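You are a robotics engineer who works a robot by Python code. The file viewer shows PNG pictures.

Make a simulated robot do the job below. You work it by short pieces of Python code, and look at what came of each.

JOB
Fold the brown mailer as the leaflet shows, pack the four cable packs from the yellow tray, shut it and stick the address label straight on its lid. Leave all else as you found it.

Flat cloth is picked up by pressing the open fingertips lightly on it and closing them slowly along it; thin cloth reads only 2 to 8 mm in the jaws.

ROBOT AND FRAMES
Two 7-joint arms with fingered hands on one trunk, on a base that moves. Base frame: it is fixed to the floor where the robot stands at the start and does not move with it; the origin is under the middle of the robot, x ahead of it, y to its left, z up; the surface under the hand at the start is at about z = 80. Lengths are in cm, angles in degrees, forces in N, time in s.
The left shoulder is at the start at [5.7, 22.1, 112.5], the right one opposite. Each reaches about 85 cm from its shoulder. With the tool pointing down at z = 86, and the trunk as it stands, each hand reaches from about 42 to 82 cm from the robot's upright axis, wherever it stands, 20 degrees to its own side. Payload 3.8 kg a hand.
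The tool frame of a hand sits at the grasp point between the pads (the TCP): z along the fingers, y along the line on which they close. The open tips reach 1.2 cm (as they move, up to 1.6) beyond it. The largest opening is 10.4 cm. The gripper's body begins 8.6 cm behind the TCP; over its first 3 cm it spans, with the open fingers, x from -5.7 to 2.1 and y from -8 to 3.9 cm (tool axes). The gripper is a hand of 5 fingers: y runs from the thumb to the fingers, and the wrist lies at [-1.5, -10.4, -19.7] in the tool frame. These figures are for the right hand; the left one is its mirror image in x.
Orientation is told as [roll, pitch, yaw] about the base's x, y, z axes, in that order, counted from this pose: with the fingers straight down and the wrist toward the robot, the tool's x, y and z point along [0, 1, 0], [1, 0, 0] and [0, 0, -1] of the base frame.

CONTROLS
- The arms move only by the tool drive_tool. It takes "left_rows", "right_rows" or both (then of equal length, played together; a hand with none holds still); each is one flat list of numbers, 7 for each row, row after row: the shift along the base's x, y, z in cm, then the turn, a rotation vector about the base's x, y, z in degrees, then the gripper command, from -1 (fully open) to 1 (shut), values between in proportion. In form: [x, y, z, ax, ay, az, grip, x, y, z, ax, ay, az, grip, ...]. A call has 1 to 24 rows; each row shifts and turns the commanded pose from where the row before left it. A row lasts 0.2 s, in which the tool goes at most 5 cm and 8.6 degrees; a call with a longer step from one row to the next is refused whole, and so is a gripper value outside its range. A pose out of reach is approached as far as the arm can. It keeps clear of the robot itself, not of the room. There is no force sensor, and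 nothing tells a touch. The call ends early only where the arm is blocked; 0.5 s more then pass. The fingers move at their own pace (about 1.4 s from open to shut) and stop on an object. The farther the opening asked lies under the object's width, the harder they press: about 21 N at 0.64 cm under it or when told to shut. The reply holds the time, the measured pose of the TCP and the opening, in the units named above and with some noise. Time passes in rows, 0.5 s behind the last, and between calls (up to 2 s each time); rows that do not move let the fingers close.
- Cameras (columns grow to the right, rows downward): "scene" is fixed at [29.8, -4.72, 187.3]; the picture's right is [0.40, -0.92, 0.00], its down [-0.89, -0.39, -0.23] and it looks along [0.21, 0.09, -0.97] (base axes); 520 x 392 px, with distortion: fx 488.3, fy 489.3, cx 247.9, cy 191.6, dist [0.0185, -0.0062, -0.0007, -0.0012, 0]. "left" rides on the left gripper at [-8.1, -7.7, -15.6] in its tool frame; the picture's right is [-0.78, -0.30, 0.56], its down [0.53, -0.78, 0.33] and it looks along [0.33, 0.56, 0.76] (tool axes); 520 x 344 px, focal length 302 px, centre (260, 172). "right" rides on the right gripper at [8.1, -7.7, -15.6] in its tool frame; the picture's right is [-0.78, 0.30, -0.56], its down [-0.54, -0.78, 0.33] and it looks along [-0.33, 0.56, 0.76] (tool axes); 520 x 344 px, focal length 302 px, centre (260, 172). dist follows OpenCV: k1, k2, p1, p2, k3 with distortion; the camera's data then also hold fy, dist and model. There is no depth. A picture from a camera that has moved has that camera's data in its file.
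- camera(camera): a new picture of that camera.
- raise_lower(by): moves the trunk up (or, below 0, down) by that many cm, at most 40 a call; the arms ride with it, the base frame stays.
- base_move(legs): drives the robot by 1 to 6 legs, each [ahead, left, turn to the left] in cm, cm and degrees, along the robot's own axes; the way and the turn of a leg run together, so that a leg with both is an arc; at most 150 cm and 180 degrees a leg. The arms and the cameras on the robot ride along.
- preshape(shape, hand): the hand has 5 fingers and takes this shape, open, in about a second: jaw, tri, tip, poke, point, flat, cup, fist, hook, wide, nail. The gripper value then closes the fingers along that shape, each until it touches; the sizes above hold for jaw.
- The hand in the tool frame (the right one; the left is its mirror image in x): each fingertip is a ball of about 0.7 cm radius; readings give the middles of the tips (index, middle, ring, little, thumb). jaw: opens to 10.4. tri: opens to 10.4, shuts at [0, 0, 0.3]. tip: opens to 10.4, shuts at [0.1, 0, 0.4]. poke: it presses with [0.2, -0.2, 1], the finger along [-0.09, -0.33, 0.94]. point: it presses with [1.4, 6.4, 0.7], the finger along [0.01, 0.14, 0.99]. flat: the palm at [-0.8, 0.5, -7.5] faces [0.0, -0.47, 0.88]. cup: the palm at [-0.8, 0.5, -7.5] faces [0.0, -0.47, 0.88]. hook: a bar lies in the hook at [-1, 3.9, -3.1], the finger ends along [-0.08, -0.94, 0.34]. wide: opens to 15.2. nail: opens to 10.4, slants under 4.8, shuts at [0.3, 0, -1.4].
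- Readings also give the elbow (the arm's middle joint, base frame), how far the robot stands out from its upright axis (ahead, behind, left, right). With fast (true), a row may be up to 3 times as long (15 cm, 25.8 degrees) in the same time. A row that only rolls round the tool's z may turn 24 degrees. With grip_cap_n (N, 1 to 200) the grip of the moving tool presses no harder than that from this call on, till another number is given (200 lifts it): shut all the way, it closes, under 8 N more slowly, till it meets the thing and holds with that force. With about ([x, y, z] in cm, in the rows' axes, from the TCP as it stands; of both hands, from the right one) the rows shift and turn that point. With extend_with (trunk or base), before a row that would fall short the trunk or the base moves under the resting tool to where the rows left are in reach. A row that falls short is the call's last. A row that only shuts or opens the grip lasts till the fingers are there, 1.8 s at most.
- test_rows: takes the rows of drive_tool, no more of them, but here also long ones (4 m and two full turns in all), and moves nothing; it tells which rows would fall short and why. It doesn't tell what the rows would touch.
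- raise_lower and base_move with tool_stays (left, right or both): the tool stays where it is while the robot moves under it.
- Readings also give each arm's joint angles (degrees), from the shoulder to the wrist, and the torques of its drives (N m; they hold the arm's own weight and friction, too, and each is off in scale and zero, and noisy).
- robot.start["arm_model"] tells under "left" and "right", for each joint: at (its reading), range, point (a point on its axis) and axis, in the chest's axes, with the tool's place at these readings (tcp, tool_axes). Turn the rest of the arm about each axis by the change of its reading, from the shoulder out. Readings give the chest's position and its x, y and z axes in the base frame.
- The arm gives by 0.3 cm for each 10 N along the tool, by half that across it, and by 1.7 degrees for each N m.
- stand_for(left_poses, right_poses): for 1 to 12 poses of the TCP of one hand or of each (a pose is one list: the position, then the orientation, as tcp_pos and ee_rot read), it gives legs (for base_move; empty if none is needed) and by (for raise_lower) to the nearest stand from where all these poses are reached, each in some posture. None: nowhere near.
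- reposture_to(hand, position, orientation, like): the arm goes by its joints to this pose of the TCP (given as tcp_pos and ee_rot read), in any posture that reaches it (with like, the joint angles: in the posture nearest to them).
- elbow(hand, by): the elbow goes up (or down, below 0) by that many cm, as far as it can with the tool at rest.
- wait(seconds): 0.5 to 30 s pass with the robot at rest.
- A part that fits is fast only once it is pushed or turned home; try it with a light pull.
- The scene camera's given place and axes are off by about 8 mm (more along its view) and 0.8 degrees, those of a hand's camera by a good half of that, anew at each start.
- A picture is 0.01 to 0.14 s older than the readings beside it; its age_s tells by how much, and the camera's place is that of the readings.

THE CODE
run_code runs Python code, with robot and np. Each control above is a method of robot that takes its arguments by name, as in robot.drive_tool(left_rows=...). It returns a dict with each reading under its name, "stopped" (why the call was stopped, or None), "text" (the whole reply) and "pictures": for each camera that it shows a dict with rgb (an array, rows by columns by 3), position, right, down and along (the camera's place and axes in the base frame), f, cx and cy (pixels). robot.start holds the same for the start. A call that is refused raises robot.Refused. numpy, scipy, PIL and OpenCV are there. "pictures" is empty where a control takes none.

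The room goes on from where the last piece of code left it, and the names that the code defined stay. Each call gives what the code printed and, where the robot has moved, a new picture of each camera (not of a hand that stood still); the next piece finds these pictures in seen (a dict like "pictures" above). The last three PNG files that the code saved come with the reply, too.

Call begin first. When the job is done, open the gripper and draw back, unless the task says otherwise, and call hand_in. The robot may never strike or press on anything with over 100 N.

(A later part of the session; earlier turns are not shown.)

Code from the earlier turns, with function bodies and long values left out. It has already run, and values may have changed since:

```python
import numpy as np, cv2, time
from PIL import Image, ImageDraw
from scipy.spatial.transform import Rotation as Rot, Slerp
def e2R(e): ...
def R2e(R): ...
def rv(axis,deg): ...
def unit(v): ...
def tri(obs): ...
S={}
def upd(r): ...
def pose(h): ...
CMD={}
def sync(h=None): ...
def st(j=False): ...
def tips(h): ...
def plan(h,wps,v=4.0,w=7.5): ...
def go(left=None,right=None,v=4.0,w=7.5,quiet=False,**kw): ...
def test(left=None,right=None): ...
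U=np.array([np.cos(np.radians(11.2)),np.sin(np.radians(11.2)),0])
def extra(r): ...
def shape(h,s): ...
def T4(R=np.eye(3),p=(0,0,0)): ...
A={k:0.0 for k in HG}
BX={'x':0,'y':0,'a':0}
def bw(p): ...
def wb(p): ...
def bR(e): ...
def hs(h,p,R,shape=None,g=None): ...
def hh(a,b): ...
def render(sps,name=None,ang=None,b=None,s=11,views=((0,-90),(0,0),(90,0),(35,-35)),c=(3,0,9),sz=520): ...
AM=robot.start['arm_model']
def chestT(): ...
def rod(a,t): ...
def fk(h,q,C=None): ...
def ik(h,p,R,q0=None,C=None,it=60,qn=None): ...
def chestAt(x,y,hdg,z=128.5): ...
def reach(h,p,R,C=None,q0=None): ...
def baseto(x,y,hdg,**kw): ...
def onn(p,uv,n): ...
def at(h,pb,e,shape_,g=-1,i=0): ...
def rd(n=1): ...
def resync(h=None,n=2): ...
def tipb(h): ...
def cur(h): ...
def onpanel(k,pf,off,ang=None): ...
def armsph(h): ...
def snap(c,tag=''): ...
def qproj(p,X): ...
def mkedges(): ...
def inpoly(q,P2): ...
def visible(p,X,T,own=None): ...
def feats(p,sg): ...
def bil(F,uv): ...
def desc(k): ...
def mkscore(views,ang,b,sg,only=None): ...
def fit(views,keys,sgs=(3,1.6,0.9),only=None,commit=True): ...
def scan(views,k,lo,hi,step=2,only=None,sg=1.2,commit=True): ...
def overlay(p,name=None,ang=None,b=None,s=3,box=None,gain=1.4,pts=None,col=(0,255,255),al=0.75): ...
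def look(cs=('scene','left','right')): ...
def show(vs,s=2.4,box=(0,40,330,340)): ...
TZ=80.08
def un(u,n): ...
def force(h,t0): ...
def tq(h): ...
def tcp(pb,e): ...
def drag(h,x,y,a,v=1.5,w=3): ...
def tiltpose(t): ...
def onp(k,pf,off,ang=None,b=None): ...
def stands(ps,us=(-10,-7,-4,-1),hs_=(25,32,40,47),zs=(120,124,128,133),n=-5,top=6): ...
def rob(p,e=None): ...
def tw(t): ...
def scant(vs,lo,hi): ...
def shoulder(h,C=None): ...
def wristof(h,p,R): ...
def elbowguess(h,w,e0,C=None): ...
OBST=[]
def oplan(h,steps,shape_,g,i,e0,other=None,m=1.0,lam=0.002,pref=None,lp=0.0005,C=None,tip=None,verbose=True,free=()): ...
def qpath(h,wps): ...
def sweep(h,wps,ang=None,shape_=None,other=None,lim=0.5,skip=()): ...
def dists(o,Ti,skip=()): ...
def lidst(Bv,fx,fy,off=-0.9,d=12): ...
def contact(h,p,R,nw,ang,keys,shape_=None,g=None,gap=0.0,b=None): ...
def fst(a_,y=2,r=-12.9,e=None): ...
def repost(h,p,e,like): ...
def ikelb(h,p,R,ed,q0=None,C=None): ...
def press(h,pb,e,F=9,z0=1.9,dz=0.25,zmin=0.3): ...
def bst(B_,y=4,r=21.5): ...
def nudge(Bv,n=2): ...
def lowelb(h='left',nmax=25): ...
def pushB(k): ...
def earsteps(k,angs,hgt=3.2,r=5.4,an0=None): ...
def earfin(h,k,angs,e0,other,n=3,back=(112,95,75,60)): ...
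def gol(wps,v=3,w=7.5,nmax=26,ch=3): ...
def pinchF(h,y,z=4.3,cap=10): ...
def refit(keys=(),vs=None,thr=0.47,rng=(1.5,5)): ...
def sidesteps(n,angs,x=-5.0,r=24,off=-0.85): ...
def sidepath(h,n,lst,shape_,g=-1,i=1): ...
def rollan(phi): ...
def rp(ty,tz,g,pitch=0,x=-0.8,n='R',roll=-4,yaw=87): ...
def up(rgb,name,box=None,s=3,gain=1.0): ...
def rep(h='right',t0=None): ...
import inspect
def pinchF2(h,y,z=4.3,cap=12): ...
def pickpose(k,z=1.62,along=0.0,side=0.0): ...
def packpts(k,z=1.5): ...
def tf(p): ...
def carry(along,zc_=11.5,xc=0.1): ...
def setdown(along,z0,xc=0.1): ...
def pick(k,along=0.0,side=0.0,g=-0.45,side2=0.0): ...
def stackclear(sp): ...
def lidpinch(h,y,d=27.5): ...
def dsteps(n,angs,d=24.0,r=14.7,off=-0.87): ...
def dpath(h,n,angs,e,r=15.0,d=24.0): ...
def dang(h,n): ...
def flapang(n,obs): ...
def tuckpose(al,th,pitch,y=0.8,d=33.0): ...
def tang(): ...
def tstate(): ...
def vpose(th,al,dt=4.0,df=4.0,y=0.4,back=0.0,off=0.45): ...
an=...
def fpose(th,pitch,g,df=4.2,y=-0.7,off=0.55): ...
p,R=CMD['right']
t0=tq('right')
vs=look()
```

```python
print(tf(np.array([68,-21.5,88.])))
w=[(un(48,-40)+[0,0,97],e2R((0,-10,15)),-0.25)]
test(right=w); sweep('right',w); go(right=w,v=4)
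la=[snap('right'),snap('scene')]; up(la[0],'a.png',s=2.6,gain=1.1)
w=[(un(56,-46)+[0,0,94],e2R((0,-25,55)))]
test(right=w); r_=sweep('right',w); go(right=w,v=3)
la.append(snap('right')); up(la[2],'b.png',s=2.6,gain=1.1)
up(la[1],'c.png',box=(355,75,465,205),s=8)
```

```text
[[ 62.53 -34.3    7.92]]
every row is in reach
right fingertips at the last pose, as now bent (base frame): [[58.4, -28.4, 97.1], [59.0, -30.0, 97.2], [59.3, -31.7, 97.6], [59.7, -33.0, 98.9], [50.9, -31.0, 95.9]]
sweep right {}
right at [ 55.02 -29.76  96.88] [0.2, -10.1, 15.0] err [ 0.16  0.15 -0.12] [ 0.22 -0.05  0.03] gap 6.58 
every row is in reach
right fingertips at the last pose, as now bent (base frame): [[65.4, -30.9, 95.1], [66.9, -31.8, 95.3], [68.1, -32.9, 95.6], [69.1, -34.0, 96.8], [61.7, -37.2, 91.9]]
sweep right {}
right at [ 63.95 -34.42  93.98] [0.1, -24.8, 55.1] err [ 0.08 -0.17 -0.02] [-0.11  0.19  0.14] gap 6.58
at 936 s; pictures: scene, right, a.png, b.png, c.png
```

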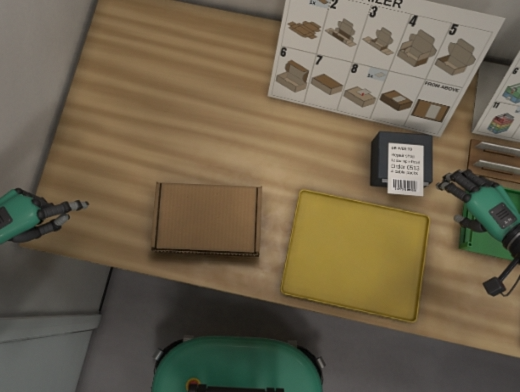

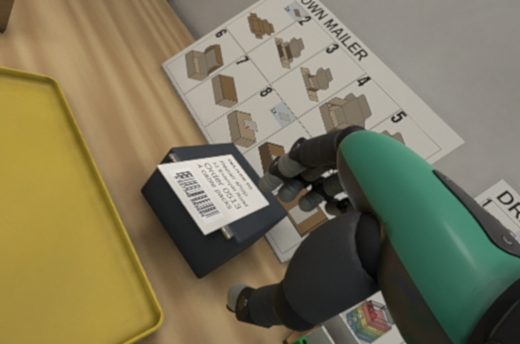

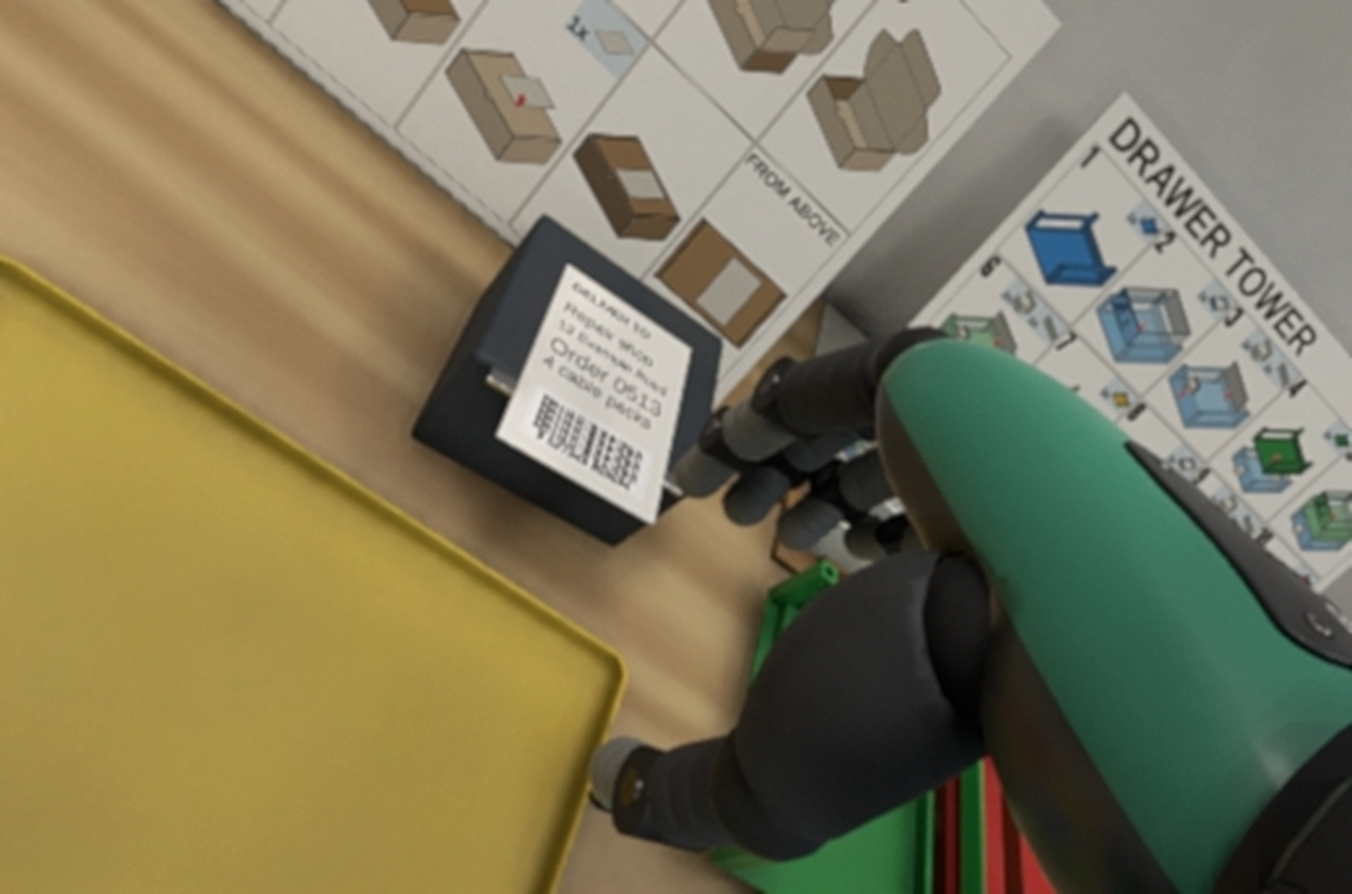

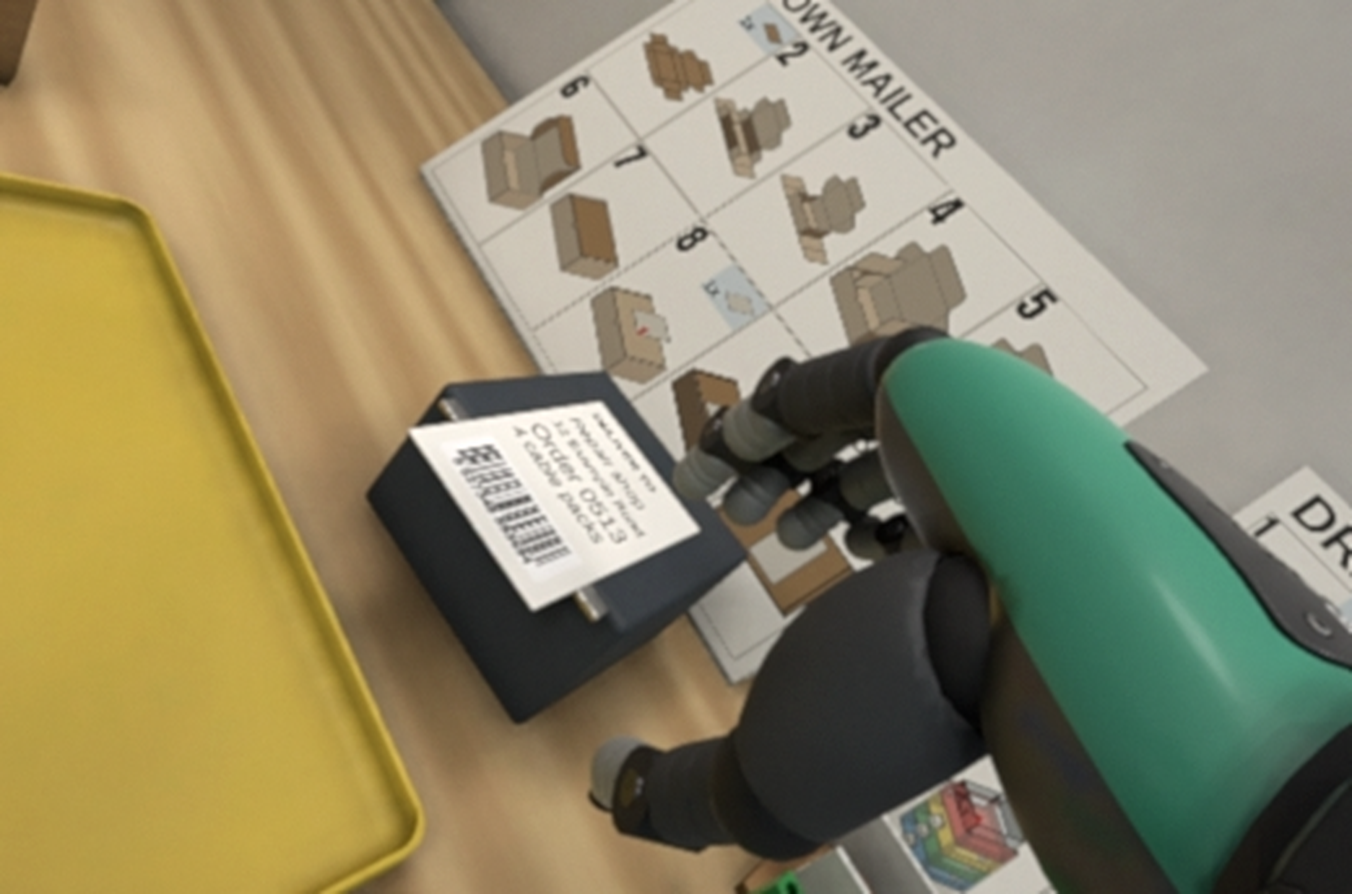

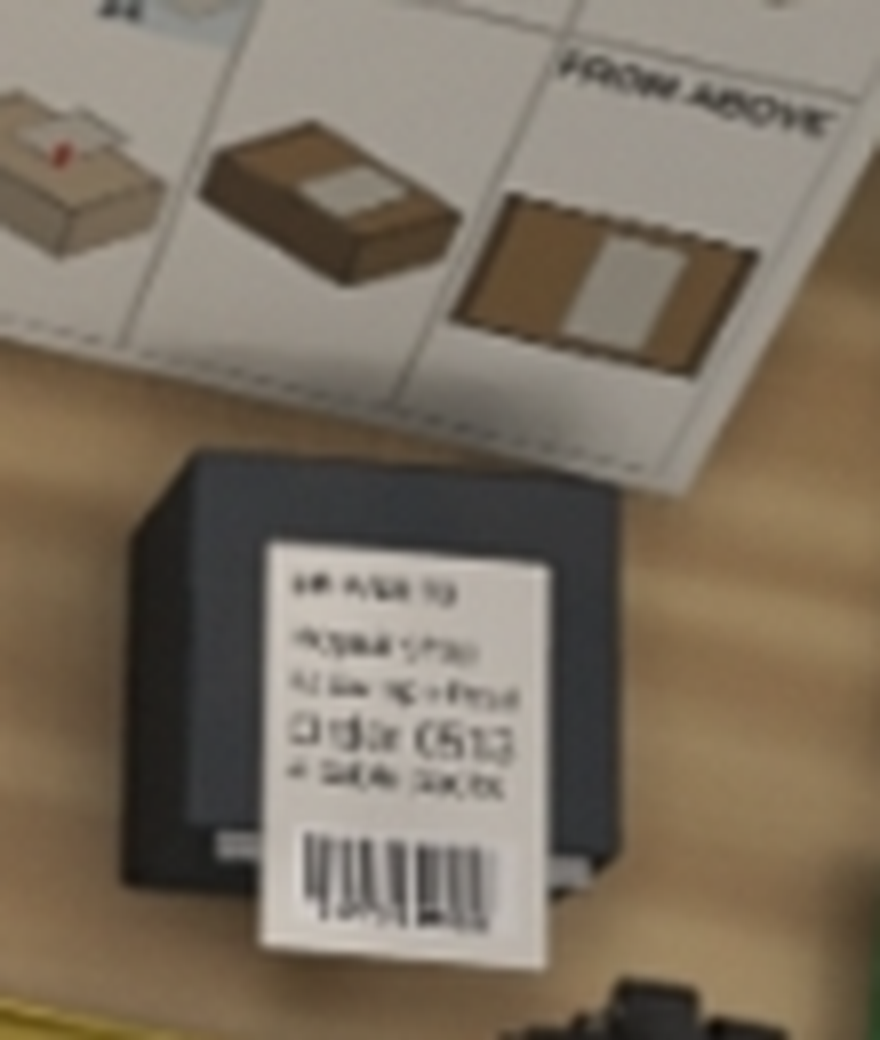

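```python
def pa(x,y,s=2.6,o=(0,0)): return ((x+.5)/s-.5+o[0],(y+.5)/s-.5+o[1])
def ps(x,y): return pa(x,y,8,(355,75))
obs={'farL':[(567,264),(601,401),(266,540)],'farR':[(692,350),(701,530),(552,567)],'nearL':[(497,434),(409,429),(259,946)],'nearR':[(653,523),(534,611),(547,970)],
 'barL':[(486,380),(441,407),(216,858)],'barR':[None,(592,621),(590,888)],'topFL':[(474,360),(443,386),(190,825)],'topFR':[None,(622,630),(622,852)],'topBL':[(545,215),(606,372),(196,450)],'topBR':[(722,345),(748,553),(620,487)],'botFL':[(412,433),(366,495),(122,884)],'botFR':[(613,545),(519,723),None]}
LP={}
for k,o in obs.items():
    ob=[(v,f(*q)) for v,f,q in zip((la[0],la[2],la[1]),(pa,pa,ps),o) if q]
    X,e=tri(ob); LP[k]=X; print(k,X,tf(X)[0],[float(x) for x in e])
print(np.linalg.norm(LP['farL']-LP['farR']),np.linalg.norm(LP['nearL']-LP['nearR']),np.linalg.norm(LP['farL']-LP['nearL']),np.linalg.norm(LP['farR']-LP['nearR']))
lx=unit(LP['farL']+LP['farR']-LP['nearL']-LP['nearR']); print(lx,np.degrees(np.arctan2(lx[1],lx[0])))
# leaflet top view, rectified by the cell's own box outline
src=np.float32([pa(703,219),pa(785,296),pa(741,347),pa(656,276)]); 
H=cv2.getPerspectiveTransform(src,np.float32([(200,200),(200+22.6*25,200),(200+22.6*25,200+14.6*25),(200,200+14.6*25)]))
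im=cv2.warpPerspective(np.asarray(la[0]['rgb']),H,(965,765),flags=cv2.INTER_CUBIC); Image.fromarray(im).save('a.png')
up(la[0],'b.png',box=(160,0,310,140),s=7,gain=1.15)
```

```text
farL [ 73.89 -19.43  87.54] [ 68.71 -33.41   7.46] [0.3, 0.2, 0.1]
farR [ 76.17 -26.84  87.69] [ 69.5  -41.12   7.61] [0.1, 0.3, 0.1]
nearL [ 62.99 -23.08  87.59] [ 57.31 -34.88   7.51] [0.8, 0.6, 0.2]
nearR [ 65.44 -30.37  87.56] [ 58.29 -42.5    7.48] [0.8, 0.7, 0.2]
barL [ 65.01 -21.23  87.15] [ 59.65 -33.46   7.07] [0.9, 0.5, 0.2]
barR [ 68.08 -30.75  87.22] [ 60.81 -43.39   7.14] [0.7, 0.3]
topFL [ 65.42 -20.24  87.23] [ 60.25 -32.56   7.15] [0.4, 0.8, 0.5]
topFR [ 69.35 -31.2   87.22] [ 61.97 -44.08   7.14] [1.0, 0.5]
topBL [ 75.74 -16.8   87.28] [ 71.03 -31.19   7.2 ] [0.2, 0.0, 0.1]
topBR [ 79.2  -27.91  87.37] [ 72.27 -42.76   7.29] [0.9, 0.8, 0.3]
botFL [ 65.63 -20.11  80.19] [ 60.47 -32.47   0.11] [0.9, 0.9, 0.1]
botFR [ 69.4  -31.18  80.11] [ 62.03 -44.07   0.03] [0.0, 0.0]
7.7525478776445045 7.685021104556095 11.495309026191388 11.29732713137308
[0.95 0.32 0.  ] 18.38305188625618
at 936 s; pictures: a.png, b.png
```

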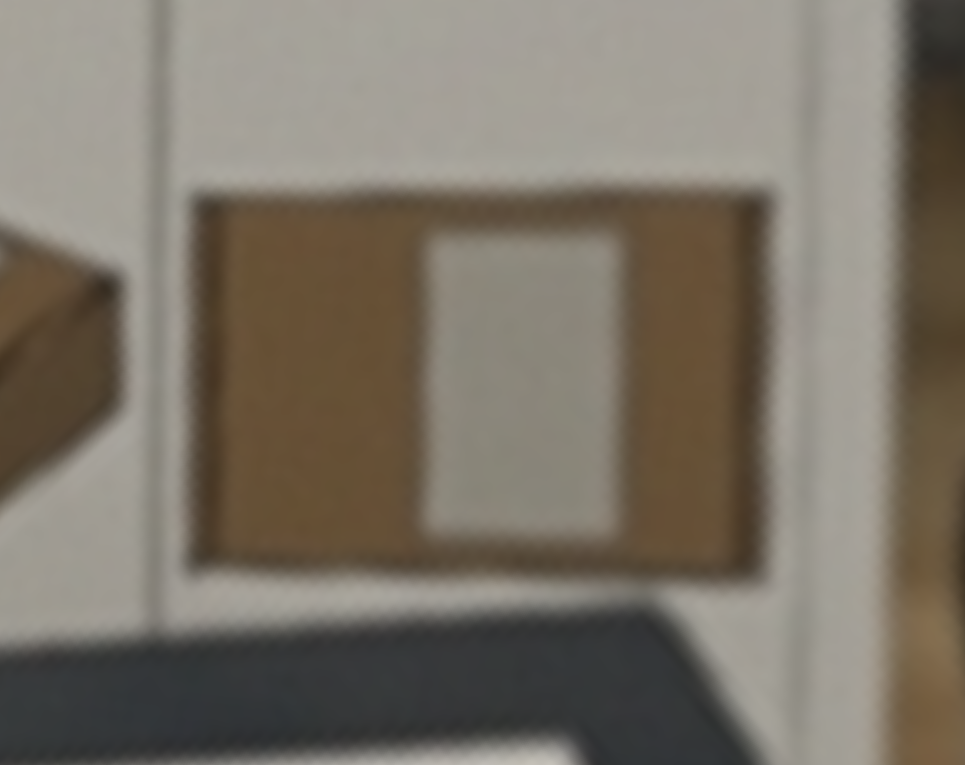

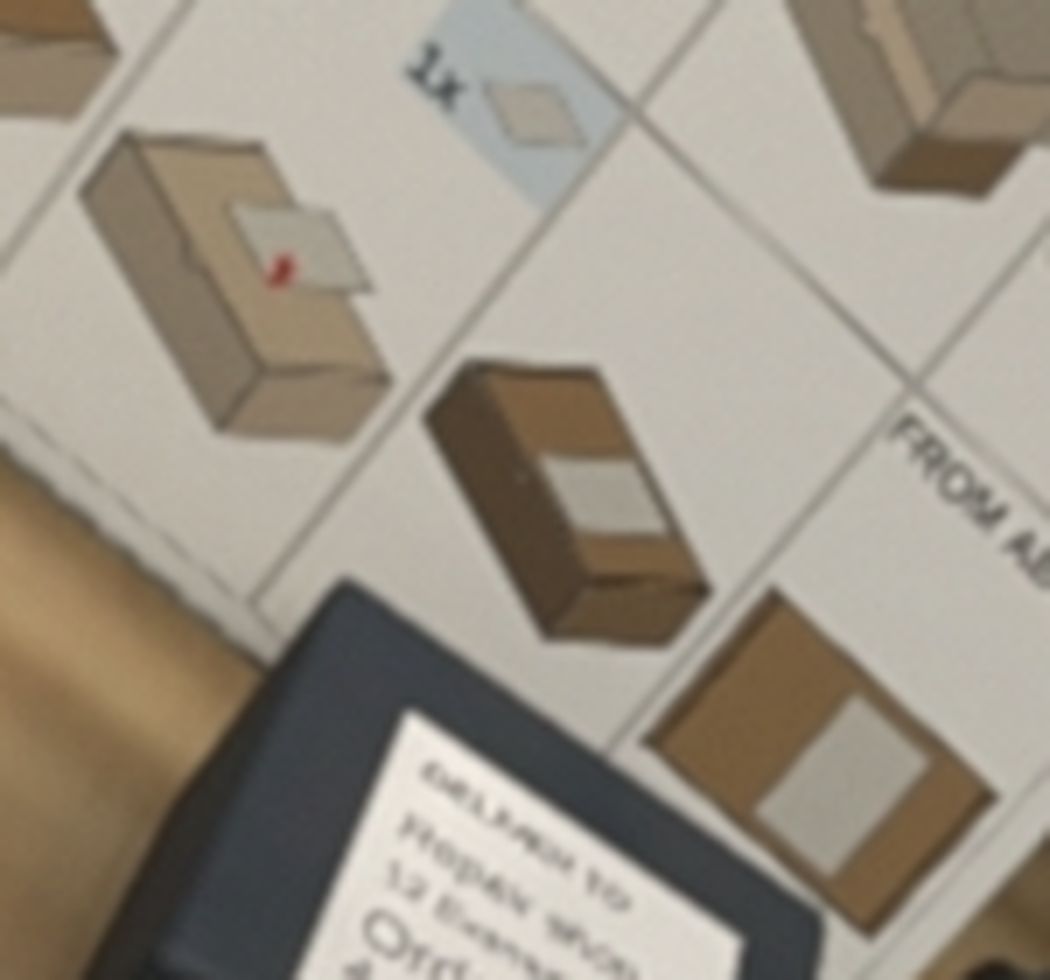

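```python
LA=18.4; LR=rv([0,0,1],LA); LN=(LP['nearL']+LP['nearR'])/2; LN[2]=87.57; LC=LN+LR[:,0]*5.7
def palmup(hdg,tilt=0,roll=180):
    return rv([0,0,1],hdg)@rv([0,1,0],tilt)@rv([1,0,0],roll)@e2R((0,-90,0))
print(palmup(0).round(2))
P0=un(46,-38)+[0,0,106]
w=[(P0,palmup(18,35,0),0.3),(P0,palmup(18,20,90)),(P0,palmup(18,10,180)),(LN-LR[:,0]*4+[0,0,1],palmup(LA)),(LN+LR[:,0]*0.7,palmup(LA))]
w2=[(LN+[0,0,8],palmup(LA)),(bw((-4.9,-1.7,16)),palmup(BX['a'])),(bw((-4.9,-1.7,9.8)),palmup(BX['a'],12))]
test(right=w+w2); qpath('right',w+w2)
q=None
for x in plan('right',w+w2,1000,45): q,e,pts=ik('right',x[0],x[1],q); print(q.round(),round(e,1),pts[3].round())
print(np.array(AM['right']['range']).T)
sweep('right',w[:4],other=armsph('left'))
```

```text
[[ 0.  0.  1.]
 [-1. -0.  0.]
 [ 0. -1.  0.]]
right hand would fall short: row 3, 4, 5, 6, 7 (row 3: the arm would meet the robot's body; short by 0.1 cm and 32.0 degrees; another posture of the arm reaches the last pose; with extend_with the robot looks for a place from which the rows are in reach)
right fingertips at the last pose, as now bent (base frame): [[38.7, 6.5, 85.9], [38.0, 8.0, 85.8], [37.0, 9.5, 85.9], [35.4, 10.3, 86.0], [39.9, 7.6, 93.8]]
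right qmin [-41. -22. -37.  83. 109. -37. -64.   0. -64.] qmax [ 29.  76.  52. 135. 163.  94.  34.  12. -23.]
[-22.  65.   5. 108. 108.  -3. -49.] 0.0 [ 14. -60. 116.]
[-38.  72.   5. 130. 124.  44. -63.] 0.0 [ 14. -62. 120.]
[-23.  59. -10. 131. 128.  57. -54.] 0.0 [ 12. -59. 113.]
[-16.  42. -13. 131. 132.  67. -47.] 0.0 [ 10. -54. 106.]
[-10.  26. -12. 131. 137.  77. -39.] 0.0 [  9. -47. 102.]
[ -6.  15.  -5. 134. 153.  82. -32.] 0.0 [  9. -42. 100.]
[ -0. -10.  10. 135. 163.  85. -37.] 0.0 [  7. -29.  99.]
[ 10. -22.  17. 134. 163.  94. -26.] 3.0 [ 10. -23. 102.]
[  9. -22.  29. 101. 163.  51. -25.] 14.4 [ 12. -23. 102.]
[ 25. -22.  46.  87. 163.  43. -40.] 5.3 [ 14. -22. 103.]
[ 26. -22.  42. 102. 163.  58. -42.] 5.2 [ 14. -22. 103.]
[-11. -22. -37. 101. 127.  56.  34.] 0.0 [ -0. -24. 102.]
[ -6. -22. -33.  94. 137.  63.  32.] 0.0 [  2. -23. 102.]
[[ -66.  -23. -147.    2. -164. -115. -172.]
 [ 170.  147.  147.  144.  164.  115.  172.]]
sweep right {'obst': ('middle1', 1.26, 83)}
at 936 s; pictures: scene
```

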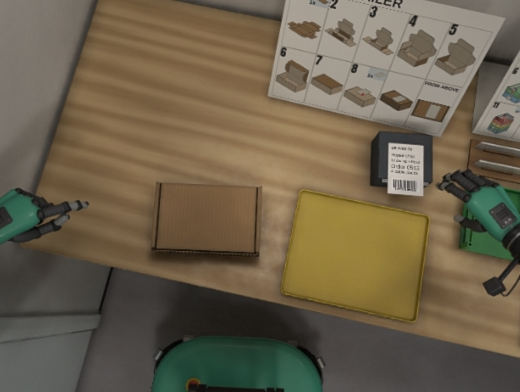

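```python
rng_=np.random.default_rng(0); rg=np.array(AM['right']['range'])
Pg=(LN+LR[:,0]*0.7,palmup(LA)); Pair=(un(44,-36)+[0,0,100],palmup(LA,5)); Pb=(bw((-4.9,-1.7,9.8)),palmup(BX['a'],12))
sols=[]
for i in range(70):
    q0=rg[:,0]+rng_.random(7)*(rg[:,1]-rg[:,0]); q0[:4]=[40,20,-50,80]+rng_.normal(0,25,4); q0=np.clip(q0,rg[:,0]+2,rg[:,1]-2)
    q,e,pts=ik('right',*Pg,q0,it=80)
    if e>0.1: continue
    m=np.minimum(q-rg[:,0],rg[:,1]-q).min(); qq=q; ok=True; mm=m
    for t in np.linspace(0,1,8)[1:]:
        qq,e2,pts2=ik('right',Pg[0]*(1-t)+Pb[0]*t+[0,0,8*np.sin(np.pi*t)],palmup(LA*(1-t)+BX['a']*t,12*t),qq); mm=min(mm,np.minimum(qq-rg[:,0],rg[:,1]-qq).min())
        if e2>0.1: ok=False
    sols.append((round(mm),round(m),ok,q.round(),pts[3].round(),qq.round(),pts2[3].round()))
sols.sort(key=lambda s:-s[0])
for s in sols[:16]: print(*s)
```

```text
29 45 True [  61.   58. -102.   87.   -6.  -30.  -77.] [ 29. -51. 119.] [  62.   10. -103.   94.   17.  -80.  -80.] [ 32. -28. 113.]
29 57 True [ 39.  57. -71.  87.  -0. -30. -99.] [ 26. -52. 114.] [ 43.  11. -83.  94.   2. -83. -98.] [ 26. -30. 107.]
29 57 True [ 41.  58. -75.  87.  -1. -30. -96.] [ 27. -52. 115.] [ 45.  11. -85.  94.   3. -83. -96.] [ 27. -30. 107.]
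29 57 True [  34.   56.  -64.   87.    1.  -30. -104.] [ 25. -52. 113.] [  38.   10.  -79.   94.   -2.  -83. -102.] [ 25. -30. 105.]
29 52 True [  21.   51.  -46.   87.    6.  -30. -120.] [ 23. -52. 110.] [  27.    7.  -67.   94.  -11.  -82. -112.] [ 20. -30. 102.]
29 53 True [ 56.  58. -94.  87.  -5. -30. -82.] [ 29. -51. 118.] [ 58.  11. -98.  94.  14. -81. -84.] [ 31. -29. 112.]
29 57 True [ 40.  58. -73.  87.  -1. -30. -97.] [ 26. -52. 115.] [ 44.  11. -84.  94.   3. -83. -96.] [ 27. -30. 107.]
29 57 True [ 51.  59. -87.  87.  -4. -30. -87.] [ 28. -52. 117.] [ 53.  11. -93.  94.  10. -82. -88.] [ 30. -29. 110.]
29 45 True [  62.   58. -102.   87.   -7.  -30.  -77.] [ 29. -51. 119.] [  63.   10. -103.   94.   18.  -80.  -80.] [ 32. -28. 114.]
29 53 True [ 56.  58. -94.  87.  -5. -30. -82.] [ 29. -51. 118.] [ 58.  11. -98.  94.  14. -81. -84.] [ 31. -29. 112.]
29 39 True [  66.   57. -108.   87.   -8.  -31.  -73.] [ 30. -51. 120.] [  66.    9. -107.   94.   20.  -79.  -77.] [ 32. -27. 115.]
29 57 True [  32.   56.  -62.   87.    2.  -30. -106.] [ 25. -52. 113.] [  37.   10.  -77.   94.   -3.  -83. -103.] [ 24. -30. 105.]
29 57 True [ 42.  58. -76.  87.  -1. -30. -95.] [ 27. -52. 115.] [ 46.  11. -86.  94.   4. -83. -95.] [ 27. -30. 107.]
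29 57 True [ 42.  58. -76.  87.  -1. -30. -95.] [ 27. -52. 115.] [ 46.  11. -86.  94.   4. -83. -95.] [ 27. -30. 107.]
29 57 True [ 38.  57. -71.  87.  -0. -30. -99.] [ 26. -52. 114.] [ 43.  11. -83.  94.   1. -83. -98.] [ 26. -30. 106.]
29 55 True [ 54.  59. -92.  87.  -5. -30. -84.] [ 28. -52. 117.] [ 56.  11. -96.  94.  12. -82. -86.] [ 30. -29. 111.]
at 936 s; pictures: none, as the robot has not moved
```

```python
p,R=CMD['right']
w=[(p-U*6+[0,0,5],R),(un(42,-38)+[0,0,105],e2R((0,-10,40)),0.3)]
sweep('right',w); go(right=w,v=4); st(1)
Pair=(un(48,-38)+[0,0,100],palmup(LA,5))
q,e,pts=ik('right',*Pair,[42,58,-76,87,-1,-30,-95]); print(q.round(),e,pts[3])
q0=np.array(S['right_joint angles'])
for t in np.linspace(0,1,7):
    p_,R_,pts,_=fk('right',q0*(1-t)+q*t); sp=hs('right',p_,R_); print(tf(p_)[0],'low %.1f'%(sp[0][:,2]-sp[0][:,3]-TZ).min())
r=upd(robot.reposture_to(hand='right',position=[float(x) for x in Pair[0]],orientation=[float(x) for x in R2e(Pair[1])],like=[float(x) for x in q])); print(extra(r)); sync('right'); st(1)
```

```text
sweep right {}
right at [ 48.52 -29.29 105.1 ] [0.0, -10.4, 40.0] err [-0.06 -0.17  0.1 ] [ 0.26 -0.31  0.  ] gap 3.32 
left [29.51, 33.66, 99.82] [-5.0, -19.9, -27.1] gap 9.6 point elb [-8.84, 25.25, 105.41]
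   q [8.2, 34.6, 18.9, 94.6, 82.8, -82.7, -53.5] tq [8.1, 9.16, 4.58, 5.36, 0.9, 0.7, -0.2]
right [48.52, -29.29, 105.1] [0.0, -10.4, 40.0] gap 3.32 jaw elb [14.96, -62.12, 122.49]
   q [-41.0, 75.6, 36.5, 128.1, 68.0, -44.5, 12.8] tq [7.37, 7.25, 7.79, 2.73, 0.13, 0.93, 0.12]
t 937.3 stopped None base [-2.29, -14.28, 19.9] chest [-4.17, -15.05, 128.44]
[  48.   83.  -76.  127.   17.  -47. -103.] 0.012058668272113509 [ 21.93 -59.5  124.33]
[ 41.92 -38.11  24.98] low 23.5
[ 42.77 -37.98  22.33] low 21.1
[ 43.99 -38.01  20.66] low 19.0
[ 45.39 -38.09  19.9 ] low 17.6
[ 46.7  -38.12  19.78] low 16.8
[ 47.63 -38.06  19.92] low 15.8
[ 47.99 -38.    19.92] low 14.9
[]
left [29.59, 33.7, 99.78] [-5.0, -19.9, -27.1] gap 9.6 point elb [-9.07, 25.39, 105.48]
   q [8.1, 34.6, 18.9, 94.5, 82.7, -82.6, -53.6] tq [8.07, 9.15, 4.67, 5.5, 0.93, 0.71, -0.18]
right [54.55, -27.84, 99.97] [1.2, 85.0, -160.4] gap 3.49 jaw elb [21.74, -59.58, 124.07]
   q [42.9, 82.2, -70.8, 126.3, 16.8, -46.9, -103.4] tq [8.6, 5.56, 7.6, 3.5, -0.42, 0.05, 0.21]
t 940.8 stopped None base [-2.29, -14.28, 19.9] chest [-4.22, -15.05, 128.57]
at 941 s; pictures: scene, right
```

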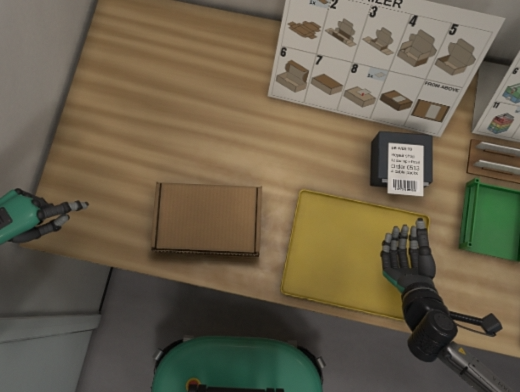

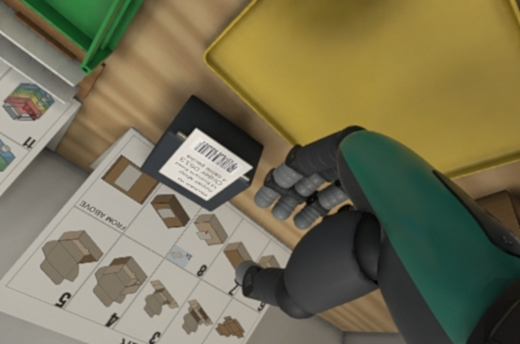

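```python
t=open('lib5.py').read()+open('lib6.py').read()
import re
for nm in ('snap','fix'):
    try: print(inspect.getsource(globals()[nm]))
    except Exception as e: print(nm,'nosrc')
def avgpose(h,n=4):
    P=[];Rs=[];Tp=[]
    for i in range(n):
        upd(robot.wait(seconds=0.5)); p,R=pose(h); P.append(p); Rs.append(R); Tp.append(S[h+'_fingertips'])
    return np.mean(P,0),Rot.from_matrix(np.array(Rs)).mean().as_matrix(),np.mean(Tp,0)
shape('right','tri'); go(right=(None,None,0.4),quiet=True)
p,R,tp=avgpose('right',5); print(p-CMD['right'][0],np.degrees(Rot.from_matrix(R@CMD['right'][1].T).as_rotvec()),tp); CMD['right']=(p,R)
w=[(LN-LR[:,0]*3.5+[0,0,4],palmup(LA)),(LN-LR[:,0]*2.2,palmup(LA))]
sweep('right',w,lim=1.5); test(right=w)
sp=hs('right',LN+LR[:,0]*0.7,palmup(LA),'tri',0.5); o=sp[0]; z=o[:,2]-o[:,3]-TZ; print(sp[1][z.argmin()],z.min(),tf(o[z.argmin(),:3]))
```

```text
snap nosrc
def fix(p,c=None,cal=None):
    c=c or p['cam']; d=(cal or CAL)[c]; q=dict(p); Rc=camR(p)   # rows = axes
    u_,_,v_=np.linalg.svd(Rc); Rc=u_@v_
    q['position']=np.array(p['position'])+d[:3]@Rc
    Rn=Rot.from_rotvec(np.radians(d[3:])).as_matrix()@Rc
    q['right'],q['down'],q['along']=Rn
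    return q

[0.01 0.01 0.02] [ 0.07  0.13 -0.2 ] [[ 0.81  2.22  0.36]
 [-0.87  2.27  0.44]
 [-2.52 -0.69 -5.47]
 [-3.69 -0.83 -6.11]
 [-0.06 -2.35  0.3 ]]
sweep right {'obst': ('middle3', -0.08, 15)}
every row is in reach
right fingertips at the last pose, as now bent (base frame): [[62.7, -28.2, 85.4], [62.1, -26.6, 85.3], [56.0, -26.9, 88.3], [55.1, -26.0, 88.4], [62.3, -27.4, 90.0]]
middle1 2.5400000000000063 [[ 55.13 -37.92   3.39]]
at 946 s; pictures: scene, right
```

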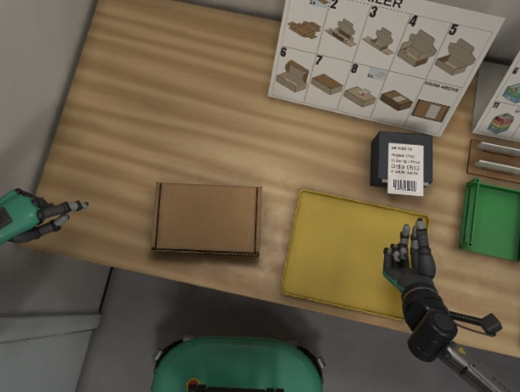

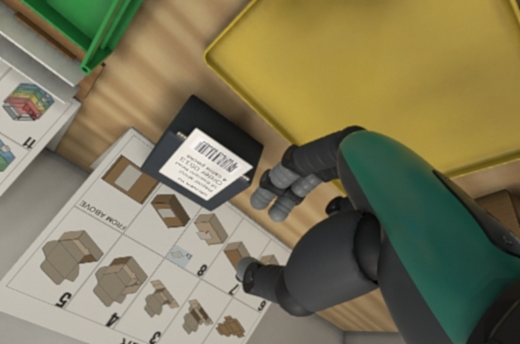

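```python
pc=(LP['topFL']+LP['topFR']+LP['topBL']+LP['topBR'])/4; pc[2]=TZ+3.6
OBST[1]=(T4(rv([0,0,1],19),pc),np.array([5.6,5.9,3.6]))
RG=palmup(LA,5); tipm=np.array([0,-0.1,0.35])
def gp(d,dz=0.0,R=None):   # the pinch point d inside the label's near edge
    R=RG if R is None else R
    return LN+LR[:,0]*d+[0,0,dz]-R@tipm,R
w=[gp(-4,4),gp(-2,0)]
sweep('right',w+[gp(1.2)],lim=1.5); go(right=w,v=2,w=5)
p,R,tp=avgpose('right',4); print(p-CMD['right'][0], (tp@R.T+p-LN)@LR)
v=snap('right'); lab4=np.array([LP[k] for k in('farL','farR','nearR','nearL')])
overlay(v,'a.png',s=2.6,pts=lab4,gain=1.2)
```

```text
sweep right {'obst': ('middle1', 0.67, 15)}
right at [ 62.07 -27.67  87.54] [0.4, 85.1, -161.3] err [ 0.09 -0.2   0.04] [-0.   -0.11 -0.1 ] gap 3.04 
[ 0.01 -0.22  0.04] [[-2.26 -1.03 -2.27]
 [-2.18  0.65 -2.33]
 [-7.8   2.32  1.14]
 [-8.42  3.49  1.34]
 [-1.91 -0.15  2.28]]
at 950 s; pictures: scene, right, a.png
```

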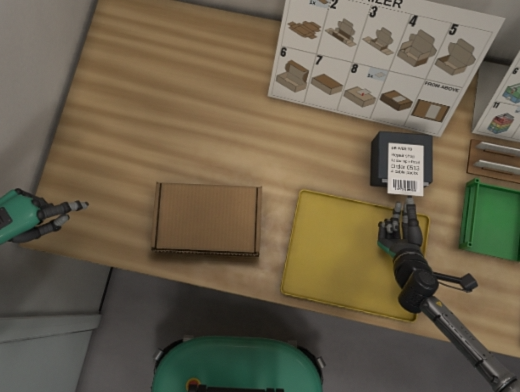

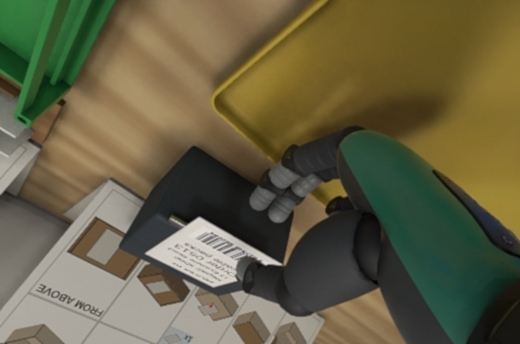

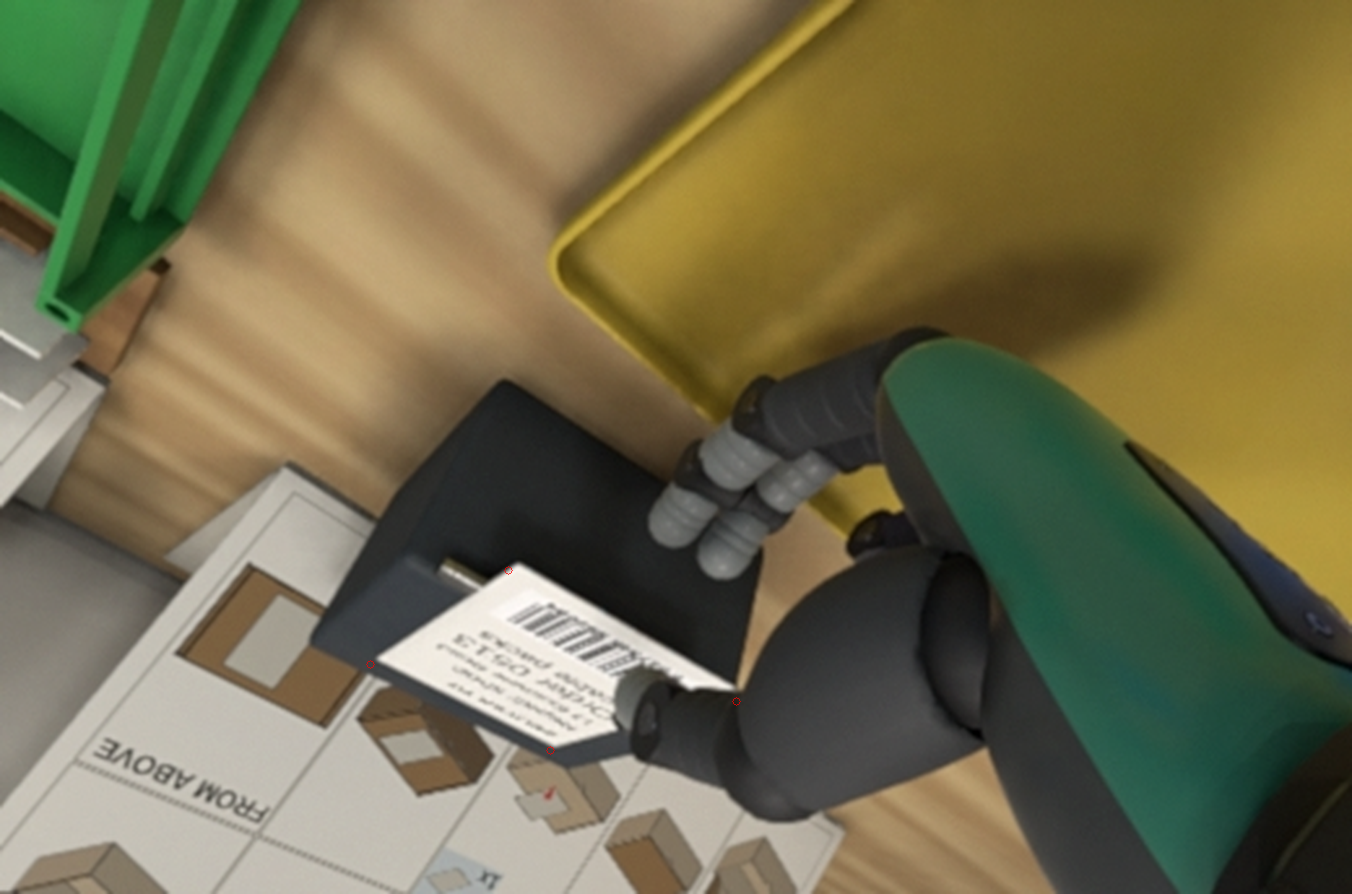

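```python
go(right=(None,None,0.55),quiet=True)
p,R=gp(1.25,-0.1); p=p+LR[:,1]*0.15; go(right=(p,R),v=0.8)
_,_,tp=avgpose('right',2); print((tips('right')-LN)@LR); t0=tq('right')
v=snap('right'); up(v,'a.png',s=5,box=(120,150,330,330),gain=1.2)
go(right=(None,None,0.75),quiet=True,grip_cap_n=15); go(right=(None,None,1.0)); rd(1)
print(S['right_fingertips'],force('right',t0))
v=snap('right'); up(v,'b.png',s=5,box=(120,150,330,330),gain=1.2); s_=snap('scene'); up(s_,'c.png',box=(355,115,465,245),s=7)
```

```text
right at [ 64.91 -26.65  87.48] [0.2, 84.9, -161.5] err [-0.1  -0.35  0.08] [-0.05  0.09 -0.1 ] gap 2.09 
[[ 0.89 -0.88 -2.06]
 [ 0.89  0.83 -1.97]
 [-4.72  2.4   1.08]
 [-5.39  3.45  1.22]
 [ 1.17 -0.15  1.7 ]]
right at [ 65.06 -26.51  87.5 ] [-0.1, 85.2, -161.9] err [ 0.05 -0.21  0.1 ] [ 0.07 -0.19 -0.2 ] gap 0.04 
[[0.9, 0.43, 0.4], [-0.91, 0.52, 0.33], [-2.38, -0.71, -6.14], [-3.54, -0.8, -6.7], [-0.01, -0.58, 0.26]] [ 0.22 -0.5   2.34]
at 956 s; pictures: scene, right, a.png, b.png, c.png
```

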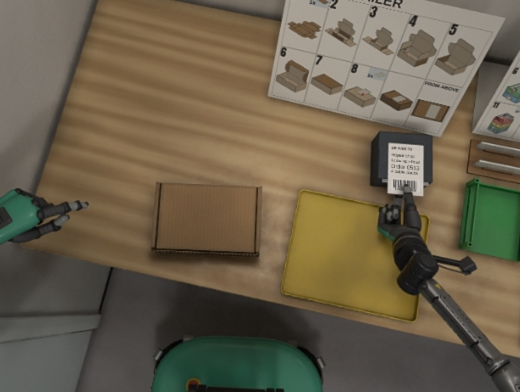

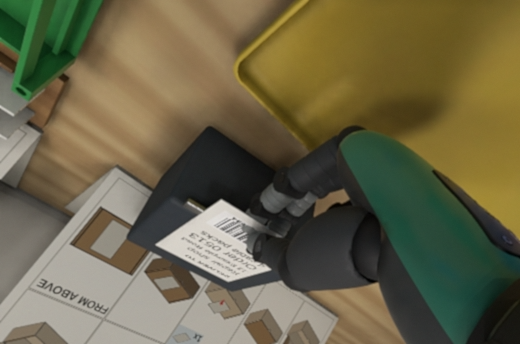

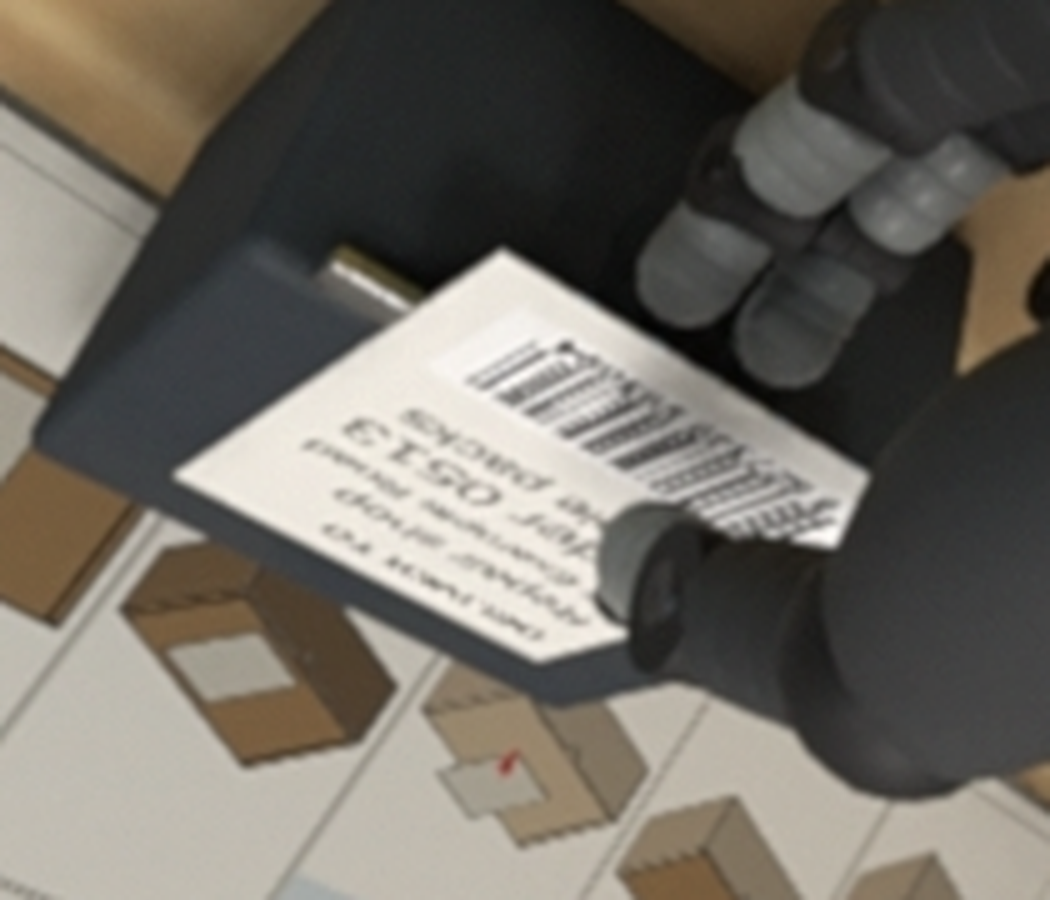

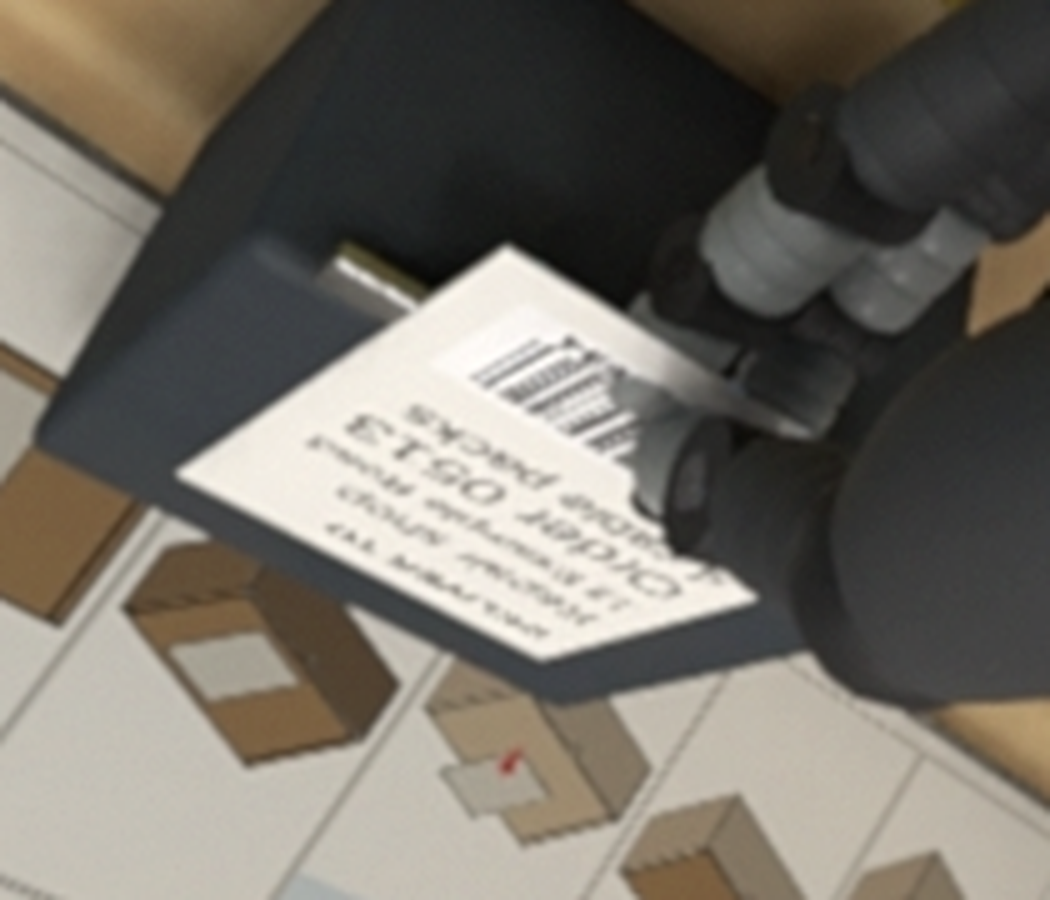

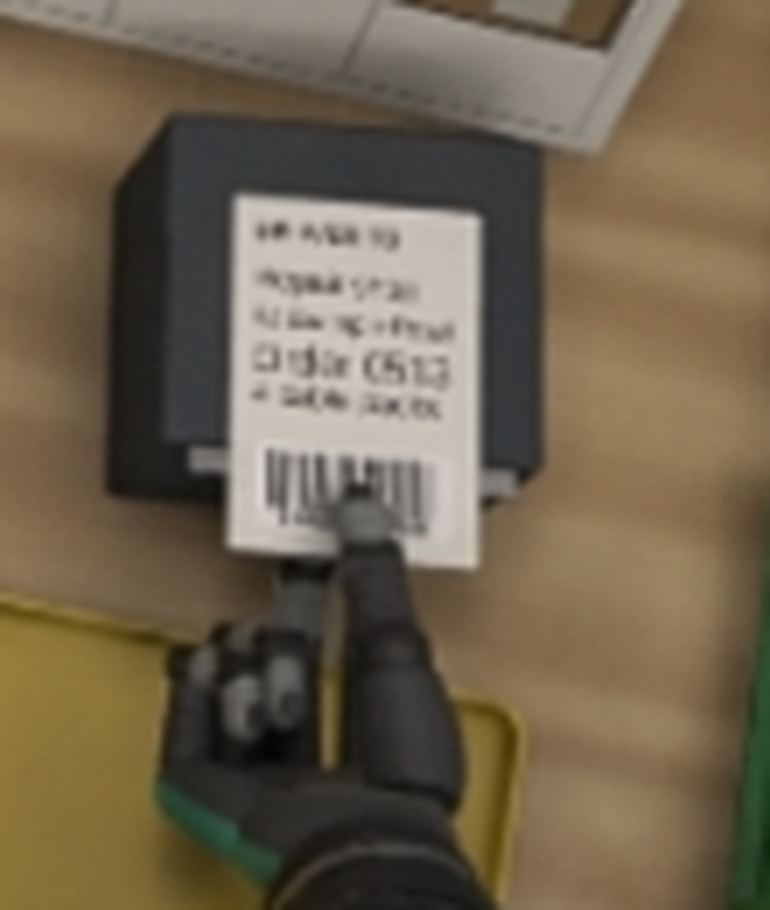

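```python
p,R=CMD['right']; t0=tq('right')
for dx,dz in ((0,0.3),(-0.2,0.7),(-0.5,1.3),(-1.0,2.2)):
    go(right=(p+LR[:,0]*dx+[0,0,dz],R),v=0.4,quiet=True); f=force('right',t0); print(dx,dz,f@LR,S['right_fingertips'][0],S['right_fingertips'][4])
    if np.linalg.norm(f)>12: break
v=snap('right'); up(v,'b.png',s=5,box=(120,150,330,330),gain=1.2); s_=snap('scene'); up(s_,'c.png',box=(355,115,465,245),s=7)
```

```text
0 0.3 [-1.66  0.64 -1.69] [0.9, 0.43, 0.4] [-0.01, -0.58, 0.26]
-0.2 0.7 [ 1.57  0.56 -3.29] [0.9, 0.43, 0.4] [-0.01, -0.58, 0.26]
-0.5 1.3 [ 1.56  0.44 -3.31] [0.9, 0.43, 0.4] [-0.01, -0.58, 0.26]
-1.0 2.2 [ 0.11  0.52 -2.42] [0.9, 0.43, 0.4] [-0.01, -0.58, 0.26]
at 959 s; pictures: scene, right, b.png, c.png
```

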